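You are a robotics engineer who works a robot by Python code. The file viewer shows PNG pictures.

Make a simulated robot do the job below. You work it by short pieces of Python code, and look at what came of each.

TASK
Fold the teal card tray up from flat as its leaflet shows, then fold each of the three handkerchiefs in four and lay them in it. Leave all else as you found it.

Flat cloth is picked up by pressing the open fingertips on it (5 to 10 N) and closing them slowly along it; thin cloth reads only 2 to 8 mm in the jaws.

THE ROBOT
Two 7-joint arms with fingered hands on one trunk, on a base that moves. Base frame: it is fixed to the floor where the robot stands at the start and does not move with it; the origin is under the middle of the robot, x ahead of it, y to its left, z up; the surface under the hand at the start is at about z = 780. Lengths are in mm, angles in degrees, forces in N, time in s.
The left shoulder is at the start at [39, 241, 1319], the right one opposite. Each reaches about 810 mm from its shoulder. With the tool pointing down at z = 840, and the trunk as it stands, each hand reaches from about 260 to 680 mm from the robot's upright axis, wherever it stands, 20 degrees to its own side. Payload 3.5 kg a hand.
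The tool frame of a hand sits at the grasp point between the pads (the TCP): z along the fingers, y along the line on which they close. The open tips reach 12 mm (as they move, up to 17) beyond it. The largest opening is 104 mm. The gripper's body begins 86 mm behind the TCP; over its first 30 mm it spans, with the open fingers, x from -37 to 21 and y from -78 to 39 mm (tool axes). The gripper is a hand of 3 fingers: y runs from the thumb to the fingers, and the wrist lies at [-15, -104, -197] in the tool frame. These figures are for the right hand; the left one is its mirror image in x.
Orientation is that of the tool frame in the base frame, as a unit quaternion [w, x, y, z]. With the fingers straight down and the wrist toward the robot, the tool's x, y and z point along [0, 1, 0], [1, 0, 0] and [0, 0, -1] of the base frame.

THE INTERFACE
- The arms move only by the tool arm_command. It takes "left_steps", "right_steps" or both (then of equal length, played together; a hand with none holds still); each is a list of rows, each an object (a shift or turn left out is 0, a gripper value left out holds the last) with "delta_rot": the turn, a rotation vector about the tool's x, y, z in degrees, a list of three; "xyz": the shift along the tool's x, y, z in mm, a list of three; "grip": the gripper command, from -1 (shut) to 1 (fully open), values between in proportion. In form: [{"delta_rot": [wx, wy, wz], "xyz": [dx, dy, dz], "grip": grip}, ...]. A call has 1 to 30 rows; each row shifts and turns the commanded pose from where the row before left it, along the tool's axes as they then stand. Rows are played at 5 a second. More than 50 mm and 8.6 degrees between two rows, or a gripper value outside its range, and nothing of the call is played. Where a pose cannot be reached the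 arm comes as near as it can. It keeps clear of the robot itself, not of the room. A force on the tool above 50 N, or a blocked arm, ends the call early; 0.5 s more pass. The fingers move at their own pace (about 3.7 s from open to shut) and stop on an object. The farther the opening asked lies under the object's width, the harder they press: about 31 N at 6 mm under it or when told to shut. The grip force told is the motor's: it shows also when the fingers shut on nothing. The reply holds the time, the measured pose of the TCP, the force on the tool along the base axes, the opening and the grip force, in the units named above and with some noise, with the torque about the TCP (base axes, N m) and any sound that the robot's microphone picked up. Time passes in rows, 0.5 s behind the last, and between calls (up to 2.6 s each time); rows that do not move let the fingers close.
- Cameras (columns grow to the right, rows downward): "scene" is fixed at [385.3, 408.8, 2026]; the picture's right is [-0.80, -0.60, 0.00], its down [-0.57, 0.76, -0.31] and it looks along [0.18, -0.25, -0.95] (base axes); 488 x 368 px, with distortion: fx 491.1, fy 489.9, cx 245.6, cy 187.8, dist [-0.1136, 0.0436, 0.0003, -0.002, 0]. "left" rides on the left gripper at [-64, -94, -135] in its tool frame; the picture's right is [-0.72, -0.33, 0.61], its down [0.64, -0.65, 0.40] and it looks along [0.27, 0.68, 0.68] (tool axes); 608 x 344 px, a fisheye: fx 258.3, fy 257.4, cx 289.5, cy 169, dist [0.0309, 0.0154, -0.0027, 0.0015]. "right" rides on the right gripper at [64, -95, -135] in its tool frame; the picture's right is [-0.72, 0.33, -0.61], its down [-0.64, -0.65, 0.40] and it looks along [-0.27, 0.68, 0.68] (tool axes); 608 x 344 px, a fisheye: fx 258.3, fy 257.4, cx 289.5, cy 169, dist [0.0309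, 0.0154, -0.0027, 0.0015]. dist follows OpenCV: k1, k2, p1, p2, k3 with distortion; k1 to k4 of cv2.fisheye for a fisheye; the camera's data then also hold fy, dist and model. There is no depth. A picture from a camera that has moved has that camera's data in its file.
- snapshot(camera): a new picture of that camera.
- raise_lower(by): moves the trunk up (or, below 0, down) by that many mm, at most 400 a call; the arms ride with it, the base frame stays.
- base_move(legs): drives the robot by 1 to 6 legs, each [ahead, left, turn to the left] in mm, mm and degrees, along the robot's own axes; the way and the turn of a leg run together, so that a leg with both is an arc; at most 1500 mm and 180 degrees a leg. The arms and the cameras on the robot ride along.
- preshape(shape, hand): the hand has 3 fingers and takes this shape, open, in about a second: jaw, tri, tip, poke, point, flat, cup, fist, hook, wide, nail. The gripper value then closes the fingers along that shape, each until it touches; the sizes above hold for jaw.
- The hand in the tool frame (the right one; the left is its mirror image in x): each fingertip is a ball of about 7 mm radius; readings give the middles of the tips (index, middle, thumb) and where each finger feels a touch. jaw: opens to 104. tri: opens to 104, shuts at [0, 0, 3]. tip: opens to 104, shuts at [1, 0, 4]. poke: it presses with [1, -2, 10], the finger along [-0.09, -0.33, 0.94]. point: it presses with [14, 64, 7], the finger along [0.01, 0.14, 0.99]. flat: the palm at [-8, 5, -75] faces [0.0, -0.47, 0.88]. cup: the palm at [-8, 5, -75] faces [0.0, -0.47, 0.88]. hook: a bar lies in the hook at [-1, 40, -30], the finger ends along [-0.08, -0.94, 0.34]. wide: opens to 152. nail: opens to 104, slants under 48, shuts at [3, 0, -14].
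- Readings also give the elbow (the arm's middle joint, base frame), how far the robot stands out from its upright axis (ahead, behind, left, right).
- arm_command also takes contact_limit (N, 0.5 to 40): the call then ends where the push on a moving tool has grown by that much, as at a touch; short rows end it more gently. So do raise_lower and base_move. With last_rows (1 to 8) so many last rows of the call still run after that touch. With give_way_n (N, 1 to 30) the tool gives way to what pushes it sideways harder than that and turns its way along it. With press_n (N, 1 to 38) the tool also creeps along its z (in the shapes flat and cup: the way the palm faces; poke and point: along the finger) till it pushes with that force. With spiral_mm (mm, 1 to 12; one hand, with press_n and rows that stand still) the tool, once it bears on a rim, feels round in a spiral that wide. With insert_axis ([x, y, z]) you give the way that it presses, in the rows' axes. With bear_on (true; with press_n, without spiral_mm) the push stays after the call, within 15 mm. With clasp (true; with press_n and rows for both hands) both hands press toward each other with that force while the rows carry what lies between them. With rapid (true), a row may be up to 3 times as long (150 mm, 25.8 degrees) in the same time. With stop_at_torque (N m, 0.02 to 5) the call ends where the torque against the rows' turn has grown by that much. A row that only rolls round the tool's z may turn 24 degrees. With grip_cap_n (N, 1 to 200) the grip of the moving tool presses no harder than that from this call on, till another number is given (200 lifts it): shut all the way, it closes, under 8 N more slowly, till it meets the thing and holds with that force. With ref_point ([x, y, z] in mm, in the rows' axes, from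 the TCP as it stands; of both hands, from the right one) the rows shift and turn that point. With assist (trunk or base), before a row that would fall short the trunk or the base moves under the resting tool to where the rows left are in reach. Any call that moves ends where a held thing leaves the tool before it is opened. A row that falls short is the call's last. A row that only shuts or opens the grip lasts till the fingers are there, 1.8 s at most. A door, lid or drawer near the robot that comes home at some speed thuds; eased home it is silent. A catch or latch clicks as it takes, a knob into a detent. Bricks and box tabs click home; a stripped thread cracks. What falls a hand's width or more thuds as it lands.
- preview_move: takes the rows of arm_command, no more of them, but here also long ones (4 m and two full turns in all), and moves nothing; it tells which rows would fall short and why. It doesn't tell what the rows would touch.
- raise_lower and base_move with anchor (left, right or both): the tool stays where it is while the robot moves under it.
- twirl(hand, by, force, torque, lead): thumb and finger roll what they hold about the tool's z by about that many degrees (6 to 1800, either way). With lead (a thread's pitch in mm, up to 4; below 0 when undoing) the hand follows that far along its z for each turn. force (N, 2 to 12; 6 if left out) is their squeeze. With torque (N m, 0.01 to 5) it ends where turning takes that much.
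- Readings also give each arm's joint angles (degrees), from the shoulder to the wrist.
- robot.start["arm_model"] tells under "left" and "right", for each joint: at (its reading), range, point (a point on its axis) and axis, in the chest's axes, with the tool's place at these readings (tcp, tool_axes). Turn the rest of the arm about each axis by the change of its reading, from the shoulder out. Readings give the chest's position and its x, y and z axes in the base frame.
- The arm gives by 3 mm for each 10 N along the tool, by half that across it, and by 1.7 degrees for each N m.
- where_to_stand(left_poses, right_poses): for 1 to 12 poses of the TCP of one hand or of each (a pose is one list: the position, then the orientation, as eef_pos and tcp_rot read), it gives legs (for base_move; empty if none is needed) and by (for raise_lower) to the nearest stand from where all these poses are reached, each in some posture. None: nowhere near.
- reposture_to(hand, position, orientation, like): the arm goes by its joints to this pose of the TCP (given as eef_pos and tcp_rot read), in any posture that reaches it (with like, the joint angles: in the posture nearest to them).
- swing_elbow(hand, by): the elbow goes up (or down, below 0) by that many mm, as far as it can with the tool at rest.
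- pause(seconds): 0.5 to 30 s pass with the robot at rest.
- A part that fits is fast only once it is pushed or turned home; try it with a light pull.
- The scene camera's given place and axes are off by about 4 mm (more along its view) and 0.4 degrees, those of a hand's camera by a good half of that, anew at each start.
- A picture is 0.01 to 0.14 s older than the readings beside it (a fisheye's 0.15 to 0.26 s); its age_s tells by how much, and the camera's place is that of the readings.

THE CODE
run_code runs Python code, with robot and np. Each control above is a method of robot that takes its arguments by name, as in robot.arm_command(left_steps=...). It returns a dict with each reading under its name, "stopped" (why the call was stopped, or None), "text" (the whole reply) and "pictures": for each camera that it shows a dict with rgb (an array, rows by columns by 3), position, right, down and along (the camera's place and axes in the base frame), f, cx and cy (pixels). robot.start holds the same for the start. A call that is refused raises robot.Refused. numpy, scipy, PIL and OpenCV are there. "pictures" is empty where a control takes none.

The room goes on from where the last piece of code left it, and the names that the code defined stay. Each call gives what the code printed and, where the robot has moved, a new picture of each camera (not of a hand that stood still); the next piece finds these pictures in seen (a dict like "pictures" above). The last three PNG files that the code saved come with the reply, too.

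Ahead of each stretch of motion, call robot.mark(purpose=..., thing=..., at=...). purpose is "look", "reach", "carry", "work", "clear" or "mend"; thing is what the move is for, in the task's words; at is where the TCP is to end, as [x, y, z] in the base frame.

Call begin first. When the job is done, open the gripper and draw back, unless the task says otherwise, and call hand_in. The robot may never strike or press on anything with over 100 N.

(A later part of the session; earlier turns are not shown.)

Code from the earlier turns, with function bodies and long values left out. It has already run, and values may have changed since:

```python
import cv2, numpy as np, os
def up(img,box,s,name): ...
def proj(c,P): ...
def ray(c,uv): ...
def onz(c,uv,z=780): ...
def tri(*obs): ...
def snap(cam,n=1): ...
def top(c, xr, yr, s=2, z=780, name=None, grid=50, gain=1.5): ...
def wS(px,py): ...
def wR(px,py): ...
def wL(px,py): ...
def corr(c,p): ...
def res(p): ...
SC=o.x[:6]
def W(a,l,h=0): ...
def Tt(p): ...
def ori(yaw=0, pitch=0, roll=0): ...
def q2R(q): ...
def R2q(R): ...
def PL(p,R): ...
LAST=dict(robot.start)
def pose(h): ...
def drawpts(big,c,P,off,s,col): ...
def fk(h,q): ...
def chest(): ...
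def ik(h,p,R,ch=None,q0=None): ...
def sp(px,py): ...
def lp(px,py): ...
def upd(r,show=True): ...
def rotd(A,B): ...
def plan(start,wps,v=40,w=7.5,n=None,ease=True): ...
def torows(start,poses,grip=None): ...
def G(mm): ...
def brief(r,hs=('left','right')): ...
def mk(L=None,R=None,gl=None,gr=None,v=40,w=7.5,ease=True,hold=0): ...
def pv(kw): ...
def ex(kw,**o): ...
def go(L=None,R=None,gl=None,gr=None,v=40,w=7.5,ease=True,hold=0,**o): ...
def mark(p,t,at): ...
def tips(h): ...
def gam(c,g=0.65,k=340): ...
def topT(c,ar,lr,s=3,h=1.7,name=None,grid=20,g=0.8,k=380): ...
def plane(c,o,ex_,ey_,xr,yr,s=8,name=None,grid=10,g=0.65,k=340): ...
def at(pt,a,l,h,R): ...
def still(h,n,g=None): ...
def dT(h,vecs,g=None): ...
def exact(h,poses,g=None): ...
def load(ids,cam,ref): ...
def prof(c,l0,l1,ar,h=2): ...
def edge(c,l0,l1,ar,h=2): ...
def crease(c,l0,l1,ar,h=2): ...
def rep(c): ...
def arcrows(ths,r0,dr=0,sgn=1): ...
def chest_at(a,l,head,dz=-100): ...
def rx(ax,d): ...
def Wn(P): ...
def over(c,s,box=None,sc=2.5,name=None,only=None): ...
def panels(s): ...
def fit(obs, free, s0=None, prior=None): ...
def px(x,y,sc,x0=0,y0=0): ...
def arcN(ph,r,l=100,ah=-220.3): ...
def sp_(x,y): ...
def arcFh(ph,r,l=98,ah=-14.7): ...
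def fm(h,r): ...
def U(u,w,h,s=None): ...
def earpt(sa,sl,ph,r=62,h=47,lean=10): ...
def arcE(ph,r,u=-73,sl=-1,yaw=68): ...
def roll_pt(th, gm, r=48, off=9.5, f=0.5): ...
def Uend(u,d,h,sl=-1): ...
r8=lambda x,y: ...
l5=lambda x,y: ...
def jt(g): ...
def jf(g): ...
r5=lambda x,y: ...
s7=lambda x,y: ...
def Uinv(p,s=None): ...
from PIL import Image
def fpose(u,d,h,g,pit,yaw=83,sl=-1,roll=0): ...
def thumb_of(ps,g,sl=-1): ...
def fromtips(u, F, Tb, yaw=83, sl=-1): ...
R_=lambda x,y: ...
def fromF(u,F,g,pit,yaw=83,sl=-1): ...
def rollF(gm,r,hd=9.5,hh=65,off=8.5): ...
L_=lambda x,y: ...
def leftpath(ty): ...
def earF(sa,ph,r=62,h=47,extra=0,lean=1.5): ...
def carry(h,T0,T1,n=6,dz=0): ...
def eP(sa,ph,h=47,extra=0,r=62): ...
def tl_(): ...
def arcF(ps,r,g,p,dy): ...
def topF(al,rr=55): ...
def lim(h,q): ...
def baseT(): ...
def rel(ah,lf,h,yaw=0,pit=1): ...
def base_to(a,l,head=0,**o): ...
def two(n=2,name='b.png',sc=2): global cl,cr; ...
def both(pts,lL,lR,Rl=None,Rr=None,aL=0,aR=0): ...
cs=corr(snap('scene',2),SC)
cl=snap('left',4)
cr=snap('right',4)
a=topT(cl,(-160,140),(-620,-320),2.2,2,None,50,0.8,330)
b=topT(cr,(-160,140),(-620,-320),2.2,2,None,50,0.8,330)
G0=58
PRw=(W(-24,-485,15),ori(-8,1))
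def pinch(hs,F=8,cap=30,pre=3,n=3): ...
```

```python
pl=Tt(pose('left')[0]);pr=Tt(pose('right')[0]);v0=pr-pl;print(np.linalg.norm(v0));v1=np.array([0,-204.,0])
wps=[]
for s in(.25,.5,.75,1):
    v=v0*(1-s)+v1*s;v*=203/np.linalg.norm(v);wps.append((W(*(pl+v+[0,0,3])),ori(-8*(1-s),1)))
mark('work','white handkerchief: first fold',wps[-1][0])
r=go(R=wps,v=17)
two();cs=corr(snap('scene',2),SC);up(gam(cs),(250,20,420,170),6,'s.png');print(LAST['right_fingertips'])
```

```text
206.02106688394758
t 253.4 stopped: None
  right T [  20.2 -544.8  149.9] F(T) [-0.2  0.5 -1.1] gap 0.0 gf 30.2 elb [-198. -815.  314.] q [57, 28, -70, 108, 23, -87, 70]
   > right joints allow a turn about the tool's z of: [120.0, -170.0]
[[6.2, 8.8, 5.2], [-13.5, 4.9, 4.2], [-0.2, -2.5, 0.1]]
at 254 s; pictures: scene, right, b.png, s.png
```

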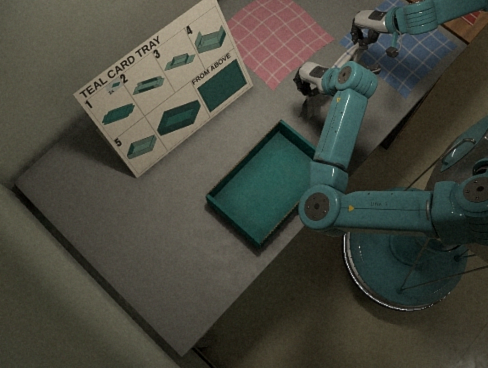

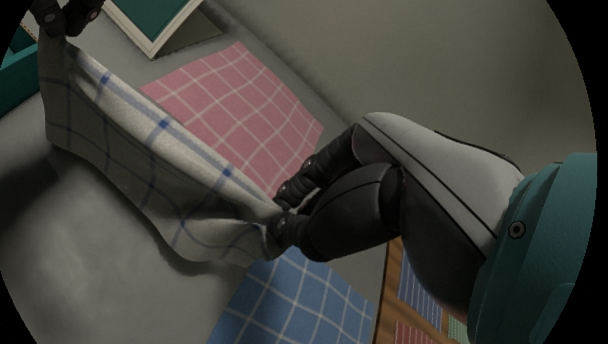

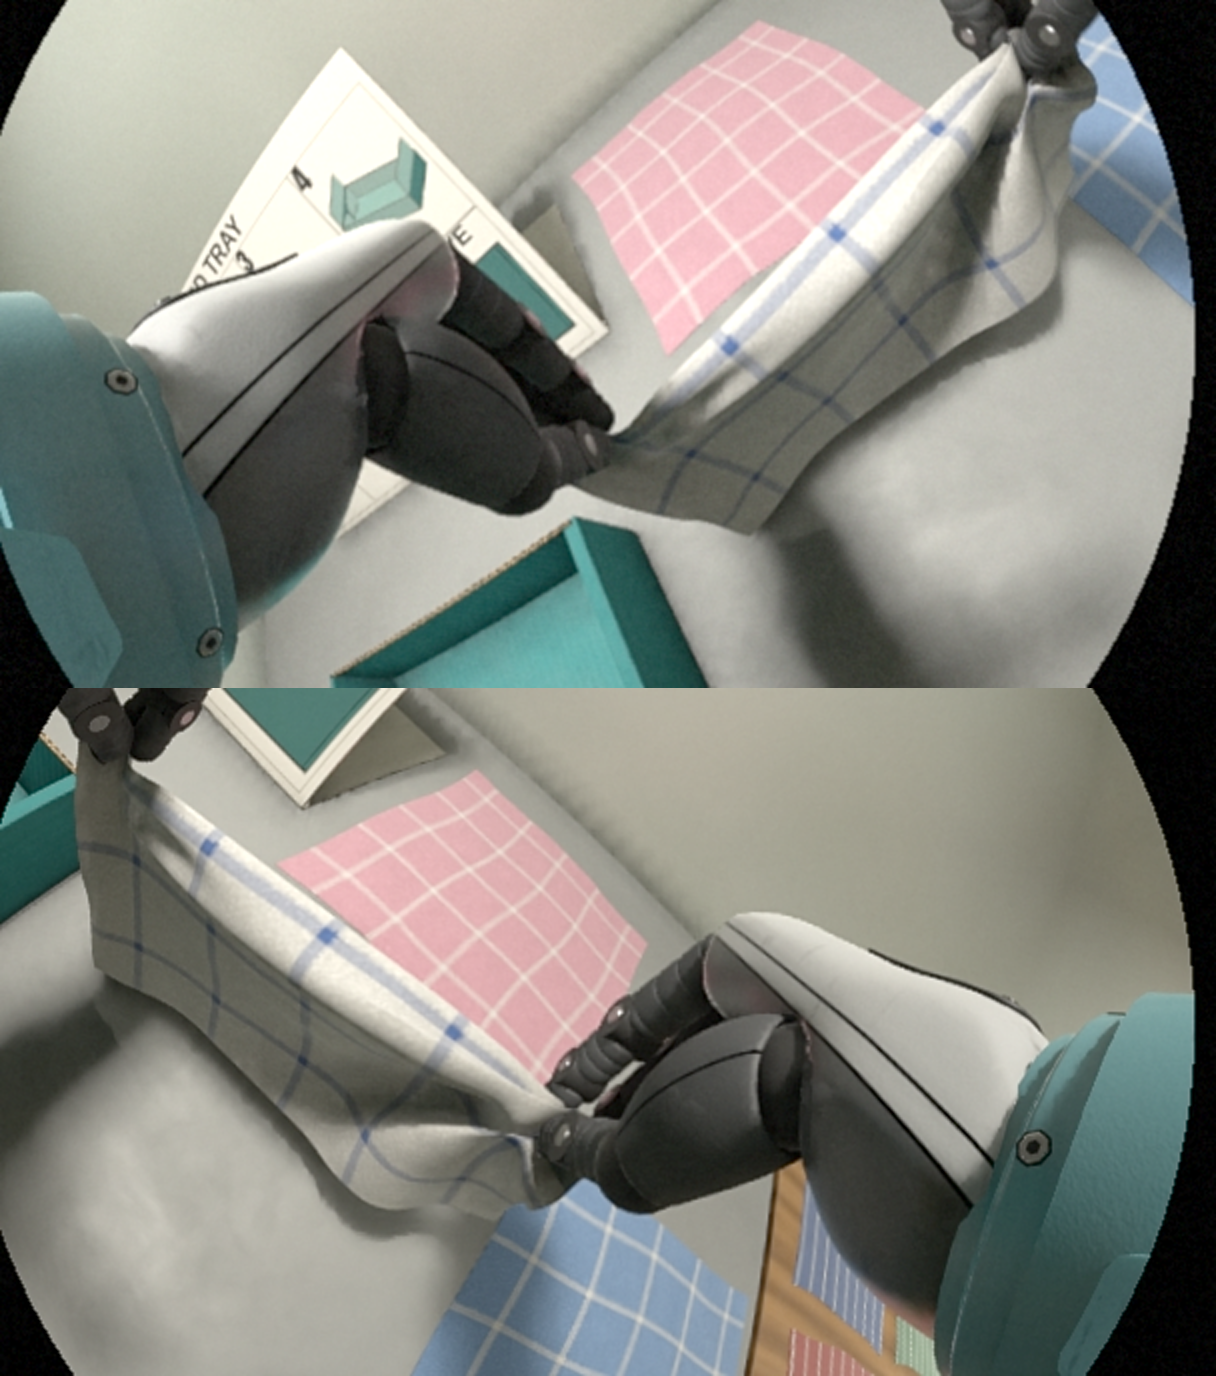

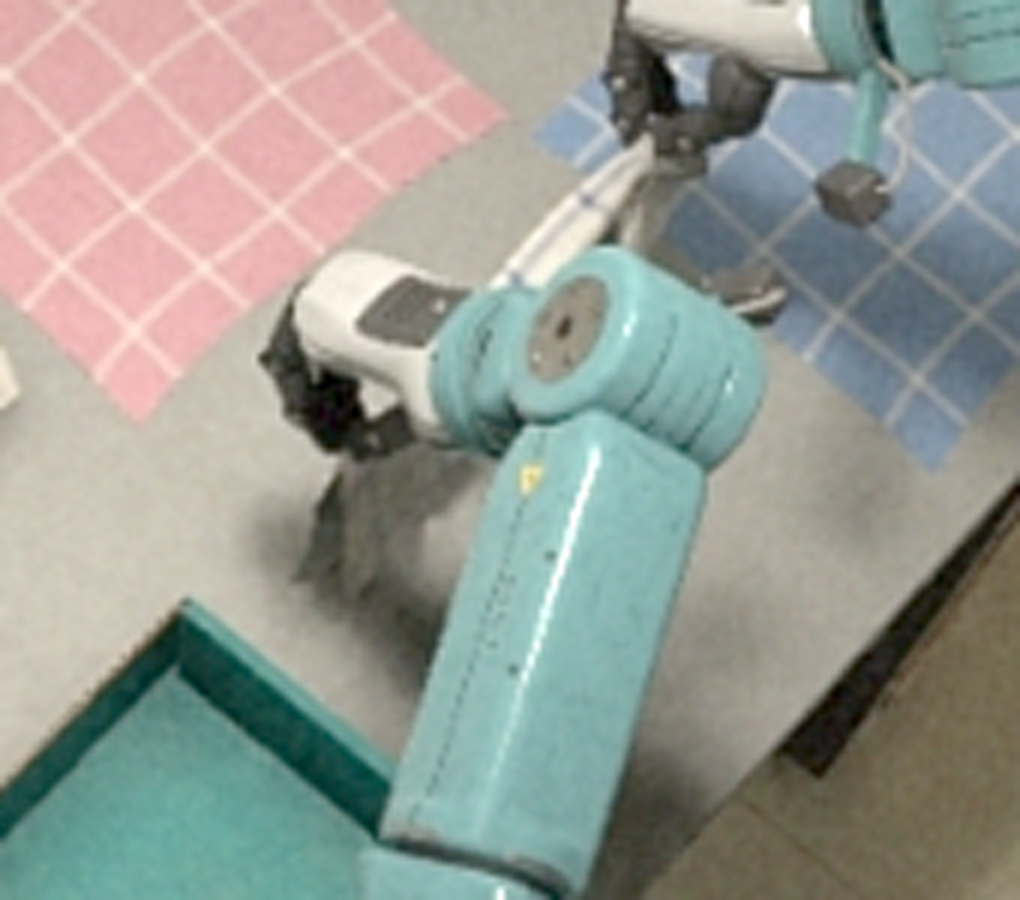

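```python
def lay(pts,lL,lR,dhL=0,dhR=0): return dict(L=[(W(a,lL,h+dhL),ori(0,p)) for a,h,p in pts],R=[(W(a,lR,h+dhR),ori(0,p)) for a,h,p in pts])
pts=[(14,130,3),(-35,88,11),(-85,48,19),(-124,23,24)]
mark('work','white handkerchief: first fold',W(-124,-547,23))
r=go(**lay(pts,-341,-547),v=16)
two();cs=corr(snap('scene',2),SC);up(gam(cs),(250,20,420,190),6,'s.png')
```

```text
t 257.5 stopped: None
  left T [-124.1 -341.    23.5] F(T) [ 0.4 -0.7  0.8] gap 5.0 gf 25.0 elb [-354.  -59.  227.] q [20, 36, -82, 116, -42, -78, 92]
  right T [-123.5 -547.6   23.1] F(T) [-1.   1.9 -0.6] gap 0.0 gf 30.2 elb [-313. -833.  232.] q [30, 33, -94, 114, -39, -85, 98]
   > left joints allow a turn about the tool's z of: [120.0, -100.0]
   > right joints allow a turn about the tool's z of: [90.0, -120.0]
at 258 s; pictures: scene, right, left, b.png, s.png
```

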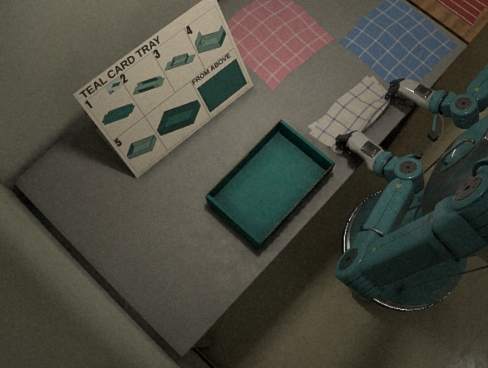

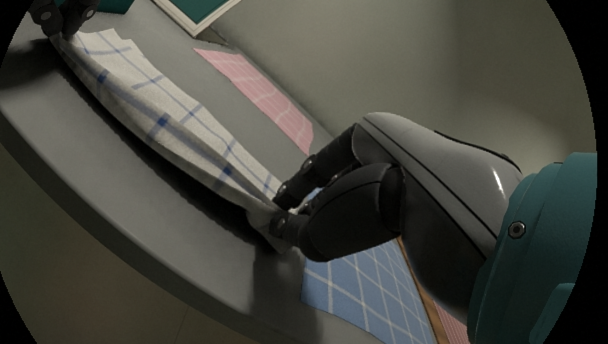

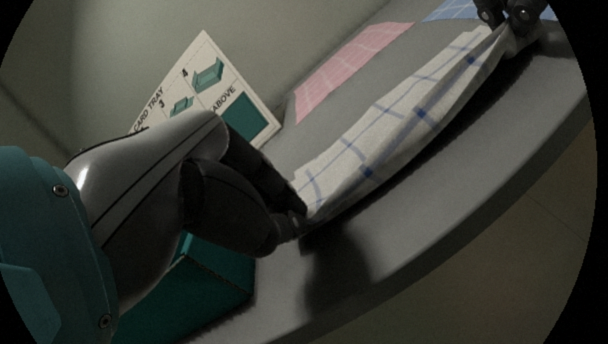

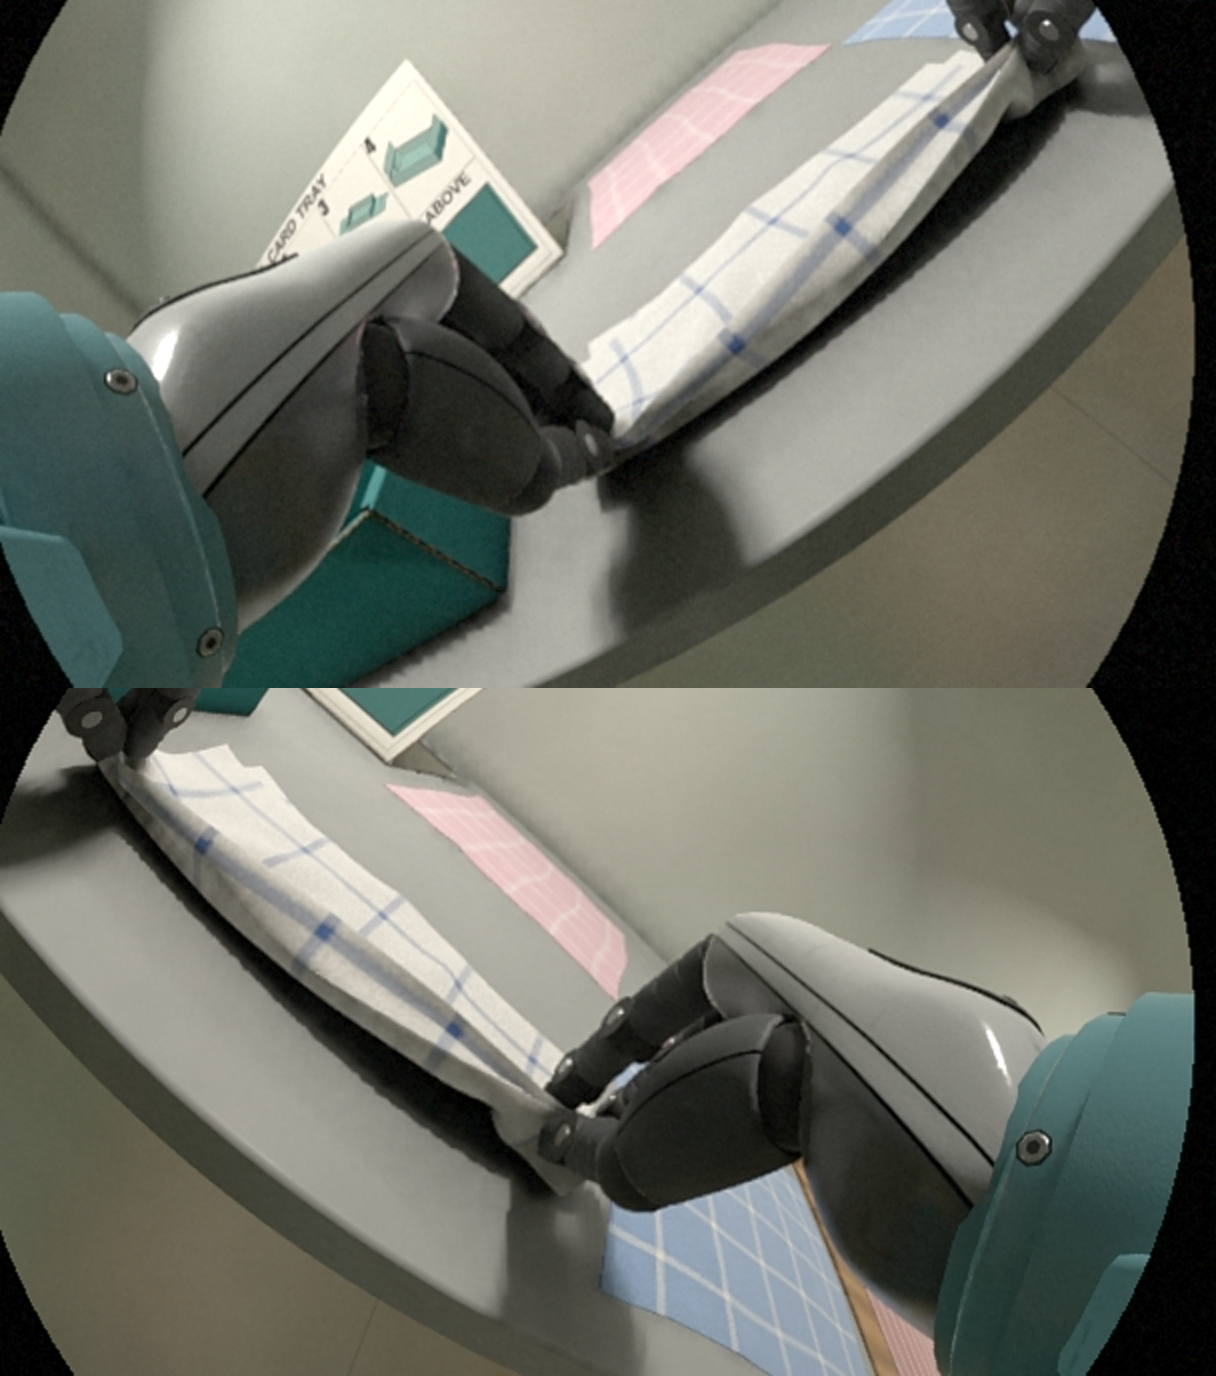

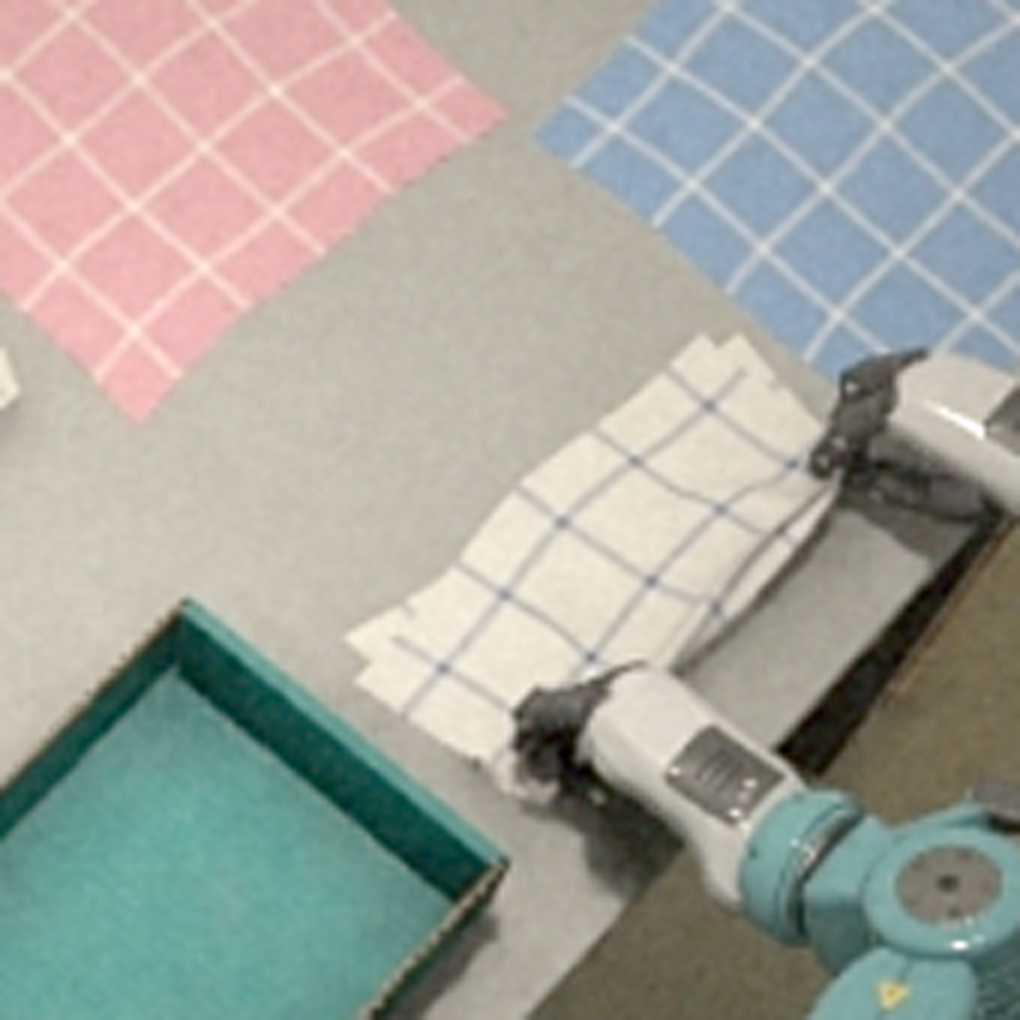

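```python
mark('clear','white handkerchief',W(-135,-520,95))
kw={h+'_steps':[dict(xyz=[0,0,0],grip=G(36))] for h in('left','right')}
r=ex(kw)
r=go(L=[(W(-138,-341,45),ori(0,22)),(W(-105,-370,100),ori(-28,8))],R=[(W(-138,-547,45),ori(0,22)),(W(-125,-525,100),ori(28,8))],gl=G(58),gr=G(58),v=20)
cs=corr(snap('scene',4),SC);two(3)
Image.fromarray(np.hstack([topT(c,(-190,60),(-620,-290),2,4,None,50,0.8,330) for c in(cl,cr)])).save('t.png');topT(cs,(-190,60),(-620,-290),3,4,'s.png',50,0.8,330)
```

```text
t 258.7 stopped: None
  left T [-124.1 -340.9   23.5] F(T) [ 0.2 -0.4  0.5] gap 37.2 gf 0.1 elb [-354.  -59.  227.] q [20, 36, -82, 116, -42, -78, 92]
  right T [-123.5 -547.5   23.3] F(T) [-1.2  1.7 -0.7] gap 37.4 gf 0.1 elb [-313. -833.  232.] q [30, 33, -94, 114, -39, -85, 98]
   > left_mean force: [0.16, -0.56, 0.5]
   > right_mean force: [-0.79, 1.96, -0.81]
   > left joints allow a turn about the tool's z of: [120.0, -100.0]
   > right joints allow a turn about the tool's z of: [90.0, -120.0]
t 260.6 stopped: None
  left T [-105.3 -370.2  100. ] F(T) [0.2 0.1 0. ] gap 56.9 gf 0.0 elb [-280.  -25.  292.] q [42, 44, -79, 130, 5, -66, 60]
  right T [-124.9 -524.5  100. ] F(T) [-0.4  0.7  0.4] gap 56.3 gf 0.2 elb [-254. -877.  306.] q [50, 42, -90, 132, 3, -70, 70]
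   > left joints allow a turn about the tool's z of: [60.0, -80.0]
   > right joints allow a turn about the tool's z of: [80.0, -70.0]
at 261 s; pictures: scene, right, left, b.png, t.png, s.png
```

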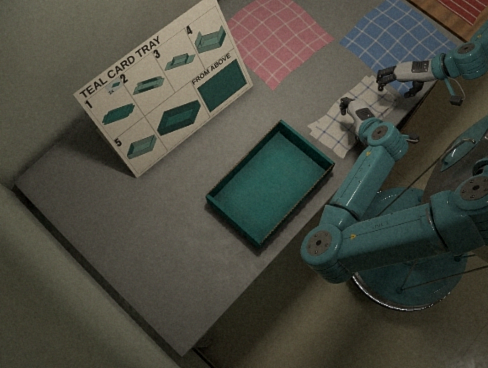

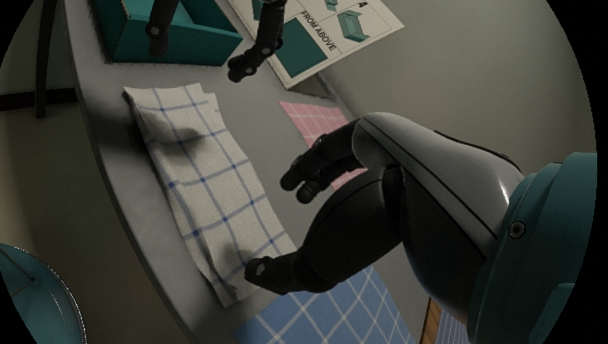

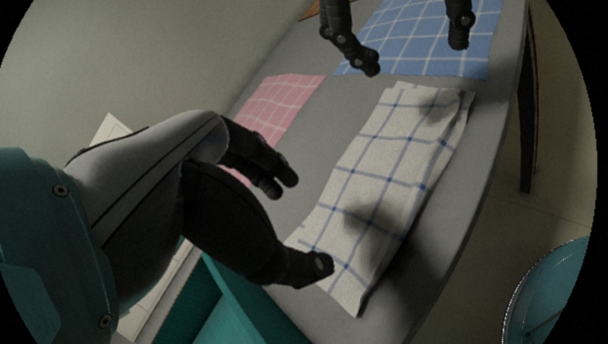

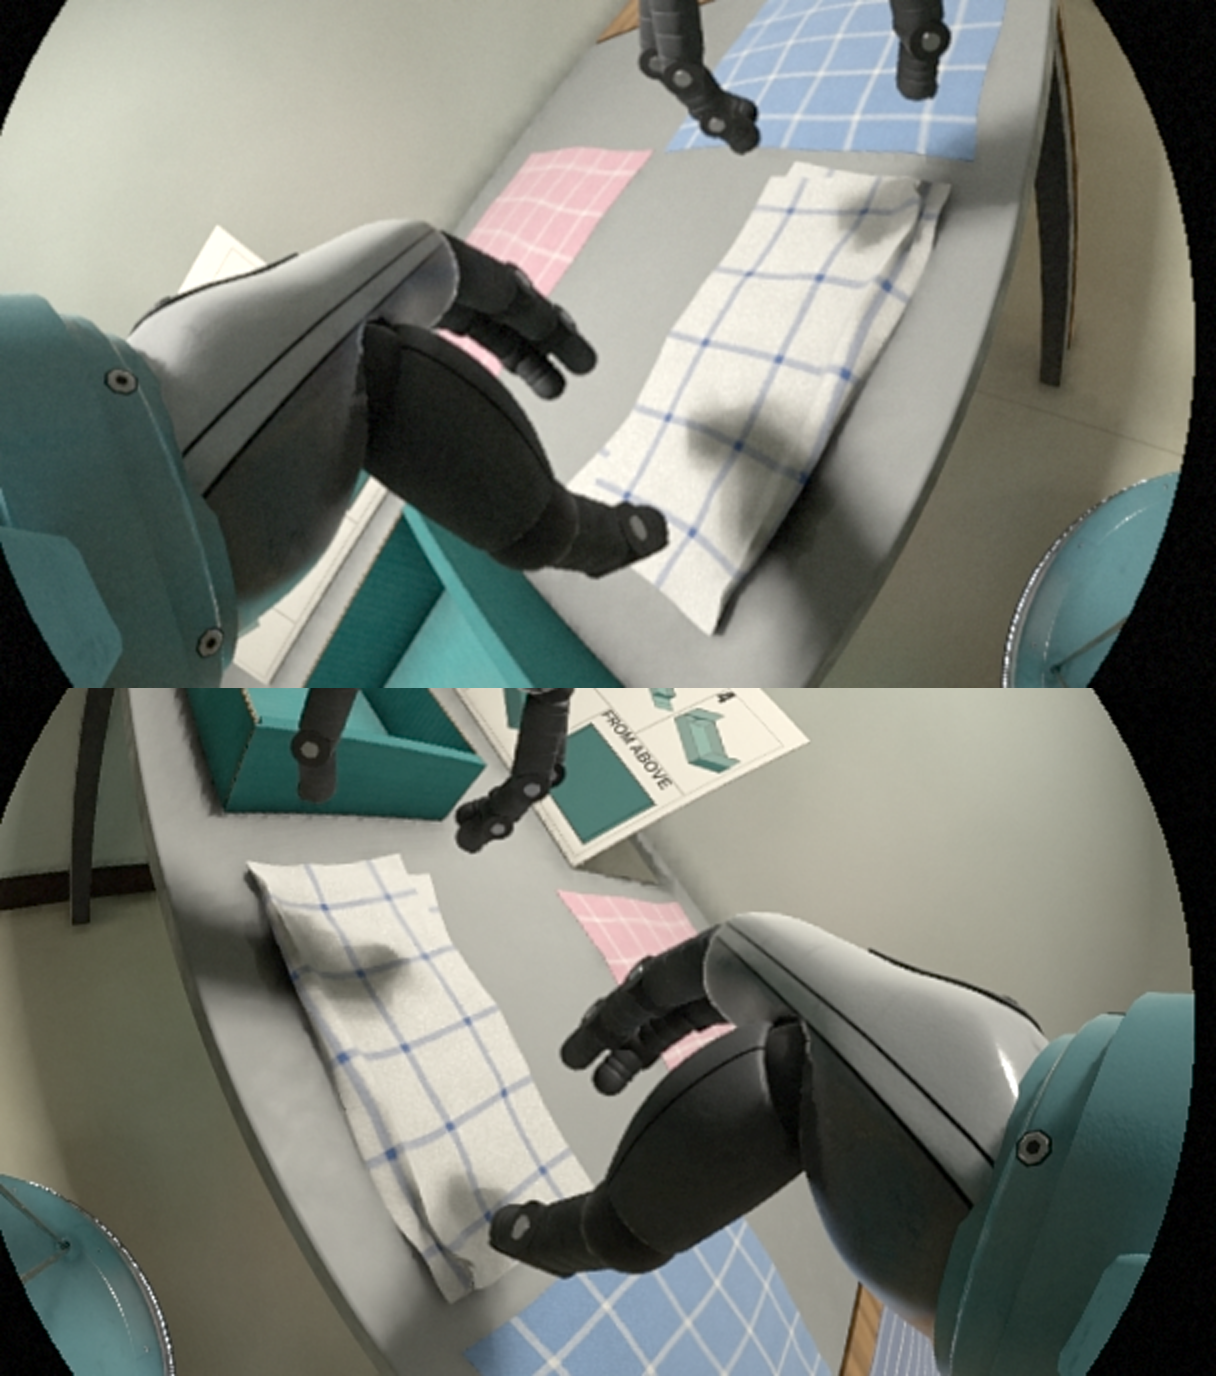

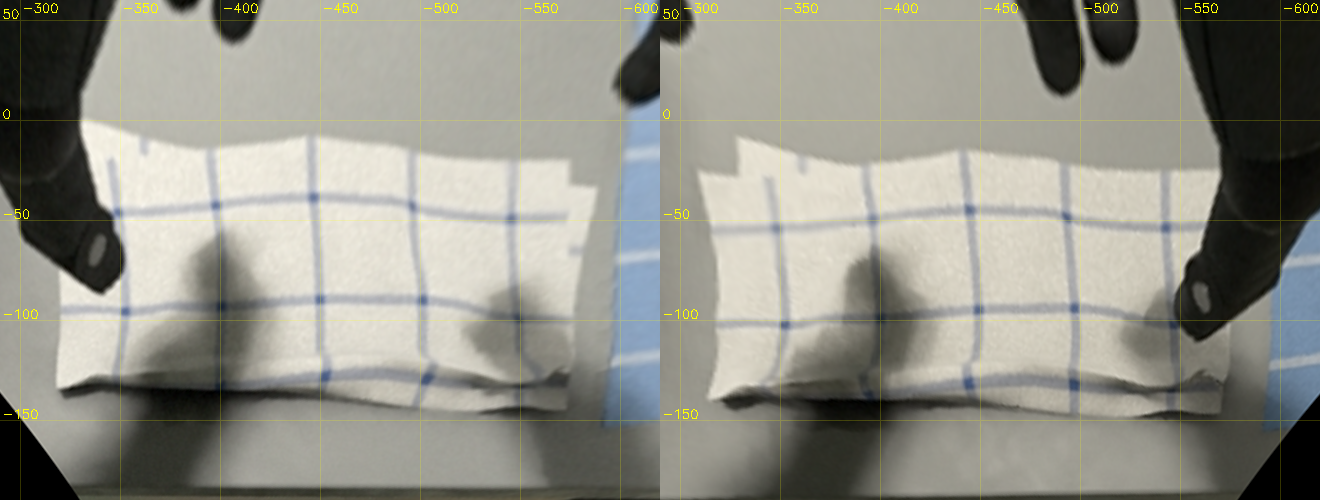

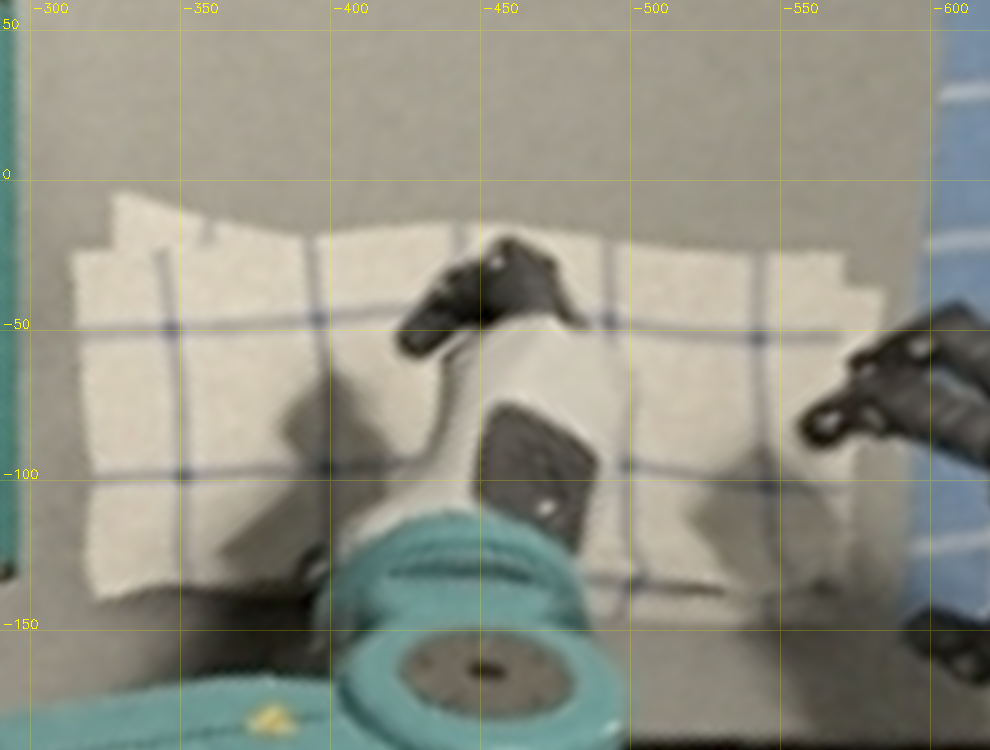

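```python
G0=62;YO=76
PL2=(W(-44,-450,16),ori(-YO,1));PR2=(W(-124,-450,16),ori(YO,1))
Lw=[(W(-48,-420,75),ori(-58,3)),(W(-44,-448,40),ori(-YO+2,1)),PL2];Rw=[(W(-128,-482,75),ori(58,3)),(W(-124,-452,40),ori(YO-2,1)),PR2]
kw=mk(L=Lw,R=Rw,gl=G(G0),gr=G(G0),v=22);r=pv(kw)
up_=[(W(-44,-450,215),ori(-YO,1))],[(W(-124,-450,215),ori(YO,1))]
r=pv(mk(L=Lw+up_[0],R=Rw+up_[1],v=30))
```

```text
preview 9 rows: every row is in reach
left fingertips at the last pose, as now bent (base frame): [[537.0, -310.0, 794.0], [554.0, -307.0, 793.0], [534.0, -236.0, 793.0]]
right fingertips at the last pose, as now bent (base frame): [[467.0, -228.0, 793.0], [483.0, -234.0, 793.0], [447.0, -299.0, 792.0]]
preview 20 rows: every row is in reach
left fingertips at the last pose, as now bent (base frame): [[538.0, -309.0, 992.0], [555.0, -307.0, 992.0], [534.0, -236.0, 992.0]]
right fingertips at the last pose, as now bent (base frame): [[467.0, -229.0, 992.0], [483.0, -235.0, 992.0], [447.0, -299.0, 992.0]]
at 261 s; pictures: scene
```

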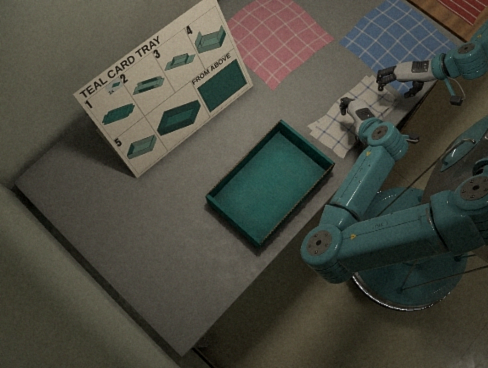

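```python
mark('reach','white handkerchief',PR2[0])
r=ex(kw)
r=pinch(('left','right'),F=9)
two();cs=corr(snap('scene',2),SC);up(gam(cs),(270,40,420,190),6,'s.png')
```

```text
t 263.0 stopped: None
  left T [ -44.4 -450.4   16. ] F(T) [ 0.2 -0.3  0.2] gap 60.6 gf 0.2 elb [-174. -121.  336.] q [67, 23, -102, 83, 76, -28, -16]
  right T [-123.1 -450.5   15.7] F(T) [-0.3  0.4 -0.4] gap 61.2 gf 0.0 elb [-174. -803.  344.] q [69, 26, -112, 100, 43, -28, 21]
   > left joints allow a turn about the tool's z of: [0.0, 0.0]
   > right joints allow a turn about the tool's z of: [130.0, -10.0]
t 267.7 stopped: None
  left T [ -43.8 -452.1   12.3] F(T) [-1.5 -0.4  9.9] gap 0.0 gf 29.8 elb [-174. -124.  333.] q [66, 23, -101, 82, 76, -28, -17]
  right T [-122.5 -449.3   12.5] F(T) [-0.3  0.1  8.3] gap 0.0 gf 30.1 elb [-175. -801.  341.] q [68, 26, -111, 100, 43, -27, 21]
   > left_mean force: [-0.79, 0.66, 8.4]
   > left_touch: [-, -, [-4.6, -16.9, 12.2]]
   > right_mean force: [-0.47, -0.44, 8.4]
   > left joints allow a turn about the tool's z of: [0.0, 0.0]
   > right joints allow a turn about the tool's z of: [130.0, -10.0]
left [[-5.0, 0.8, 4.0], [10.9, -1.7, 2.8], [-1.7, -12.7, 2.7]]
right [[6.2, -0.8, 3.1], [-11.2, 1.1, 4.3], [-1.1, -13.1, 3.7]]
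at 268 s; pictures: scene, right, left, b.png, s.png
```

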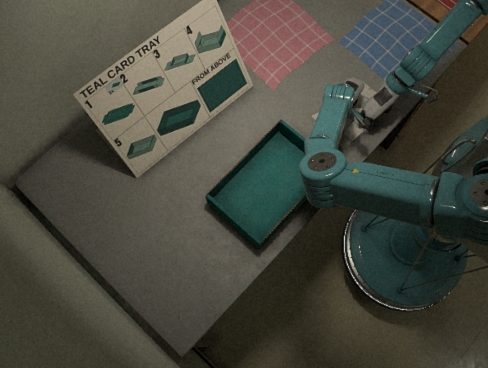

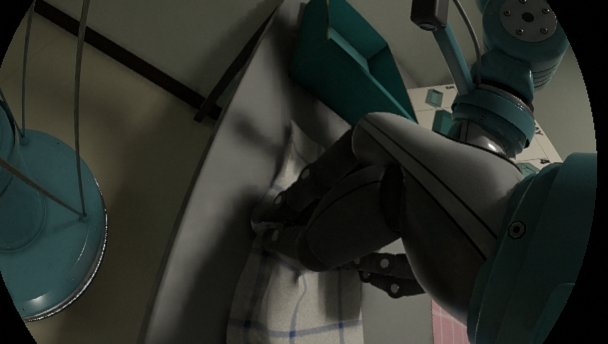

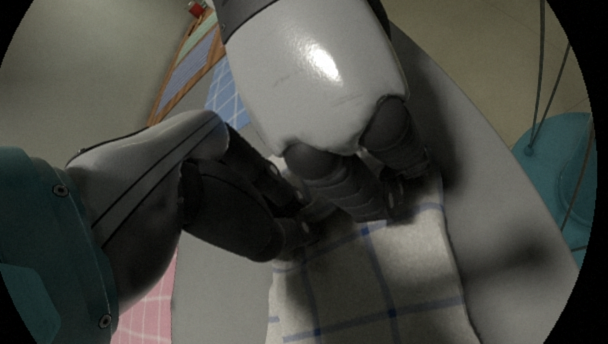

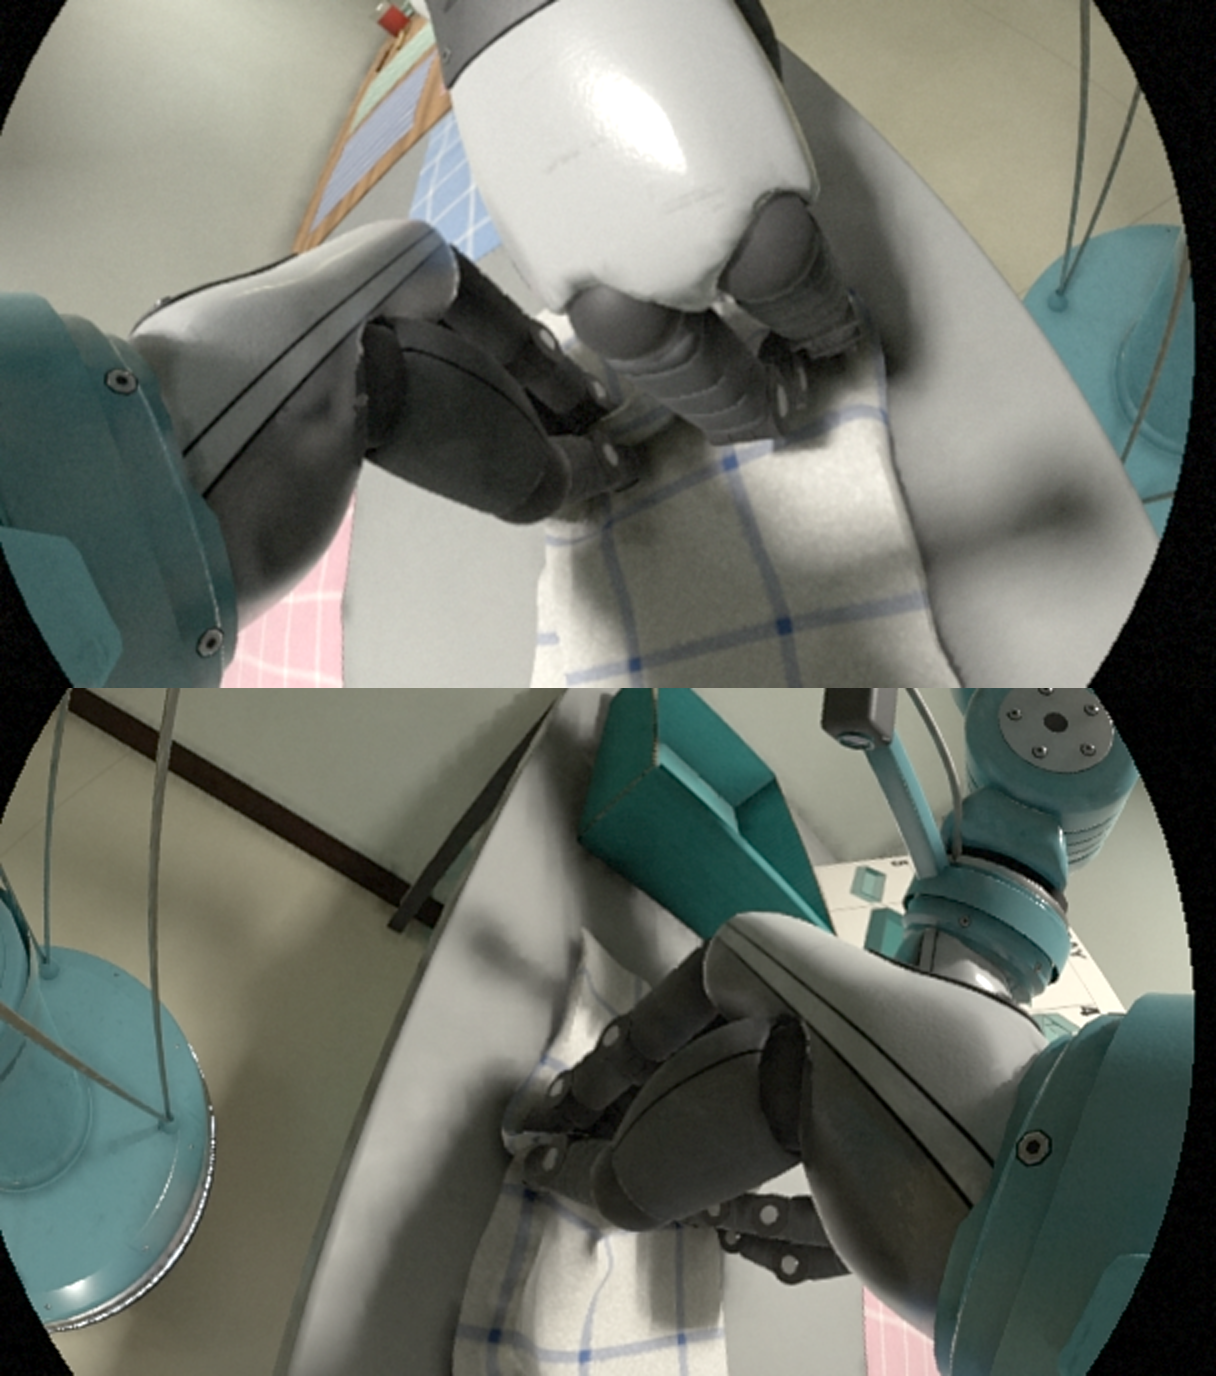

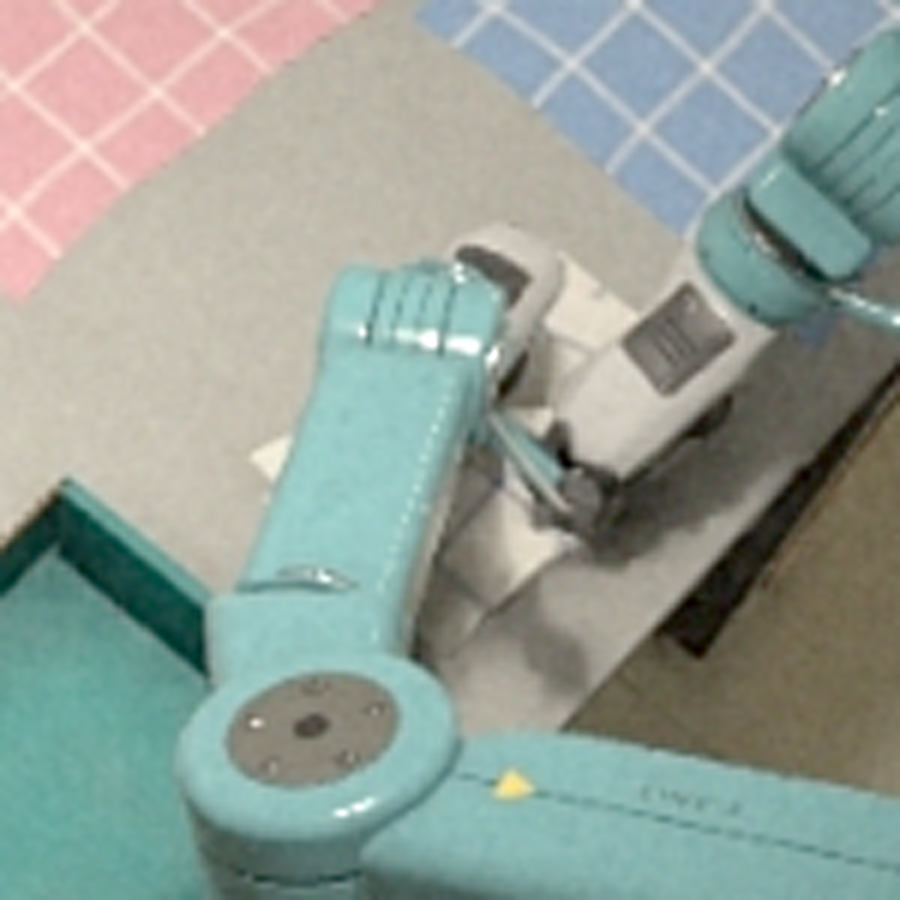

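```python
def opp(pts,aL,aR,yl=None,yr=None):
    return dict(L=[(W(aL,l,h),ori(-YO if yl is None else yl,1)) for l,h in pts],R=[(W(aR,l,h),ori(YO if yr is None else yr,1)) for l,h in pts])
mark('work','white handkerchief: second fold',W(-123,-450,215))
r=go(**opp([(-450.5,30),(-450.5,75)],-45,-122.5),v=14)
two();print(LAST['left_fingertips'],LAST['right_fingertips'])
```

```text
t 269.4 stopped: None
  left T [ -45.5 -448.8   70.5] F(T) [-0.8 -0.4  0. ] gap 0.0 gf 29.9 elb [-167. -103.  362.] q [72, 27, -99, 92, 73, -35, -9]
  right T [-122.6 -451.3   71.3] F(T) [-0.1  1.6  0. ] gap 0.0 gf 29.9 elb [-165. -815.  375.] q [76, 29, -110, 109, 49, -34, 22]
   > left joints allow a turn about the tool's z of: [100.0, -70.0]
   > right joints allow a turn about the tool's z of: [100.0, -10.0]
[[-5.0, 0.8, 4.0], [10.9, -1.7, 2.8], [-0.9, -11.7, 2.9]] [[6.2, -0.8, 3.1], [-11.2, 1.1, 4.3], [-2.1, -13.4, 3.3]]
at 269 s; pictures: scene, right, left, b.png
```

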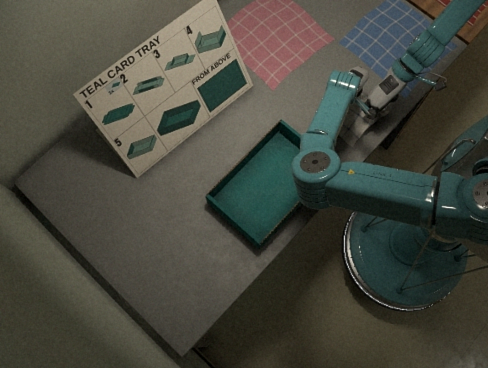

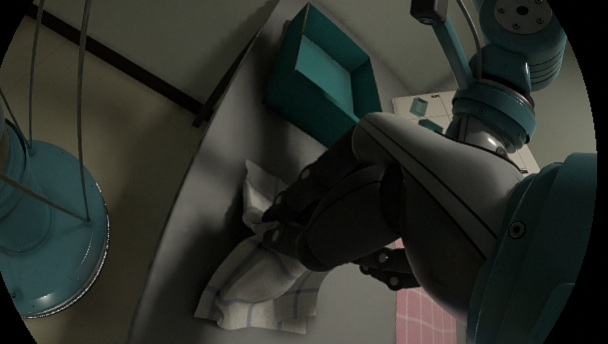

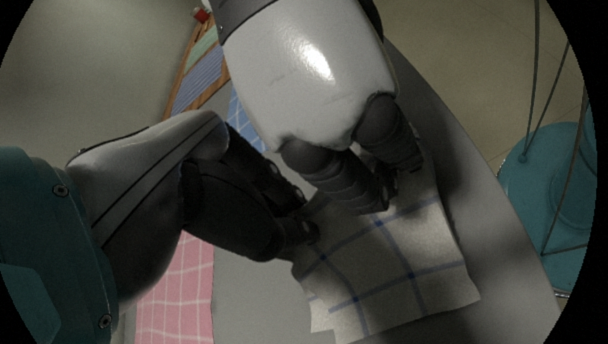

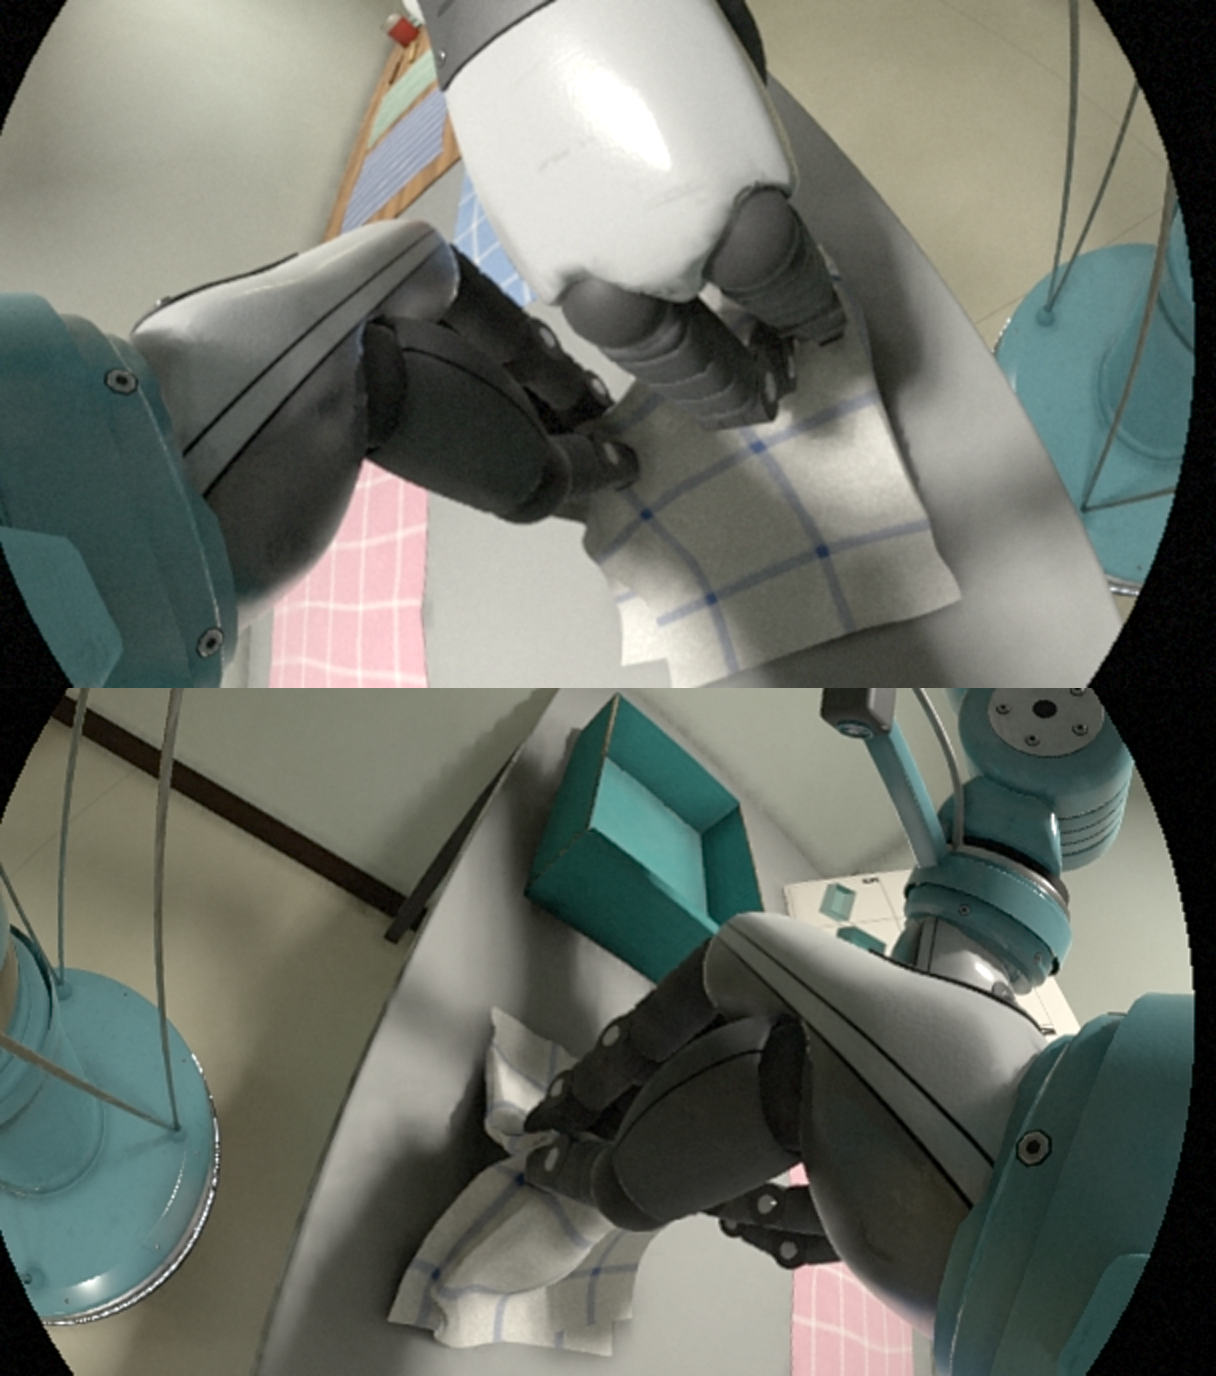

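```python
r=go(**opp([(-450.5,218)],-45,-122.5),v=22)
two();cs=corr(snap('scene',2),SC);up(gam(cs),(270,40,420,190),6,'s.png')
```

```text
t 271.4 stopped: None
  left T [ -45.3 -450.4  218.7] F(T) [-0.6 -0.7 -0.3] gap 0.0 gf 30.4 elb [-156.  -80.  437.] q [86, 31, -92, 106, 82, -48, -1]
  right T [-122.7 -450.9  218. ] F(T) [-0.   1.  -0.3] gap 0.0 gf 30.3 elb [-154. -833.  468.] q [94, 32, -102, 123, 68, -44, 23]
   > left joints allow a turn about the tool's z of: [160.0, -70.0]
   > right joints allow a turn about the tool's z of: [130.0, -90.0]
at 272 s; pictures: scene, right, left, b.png, s.png
```

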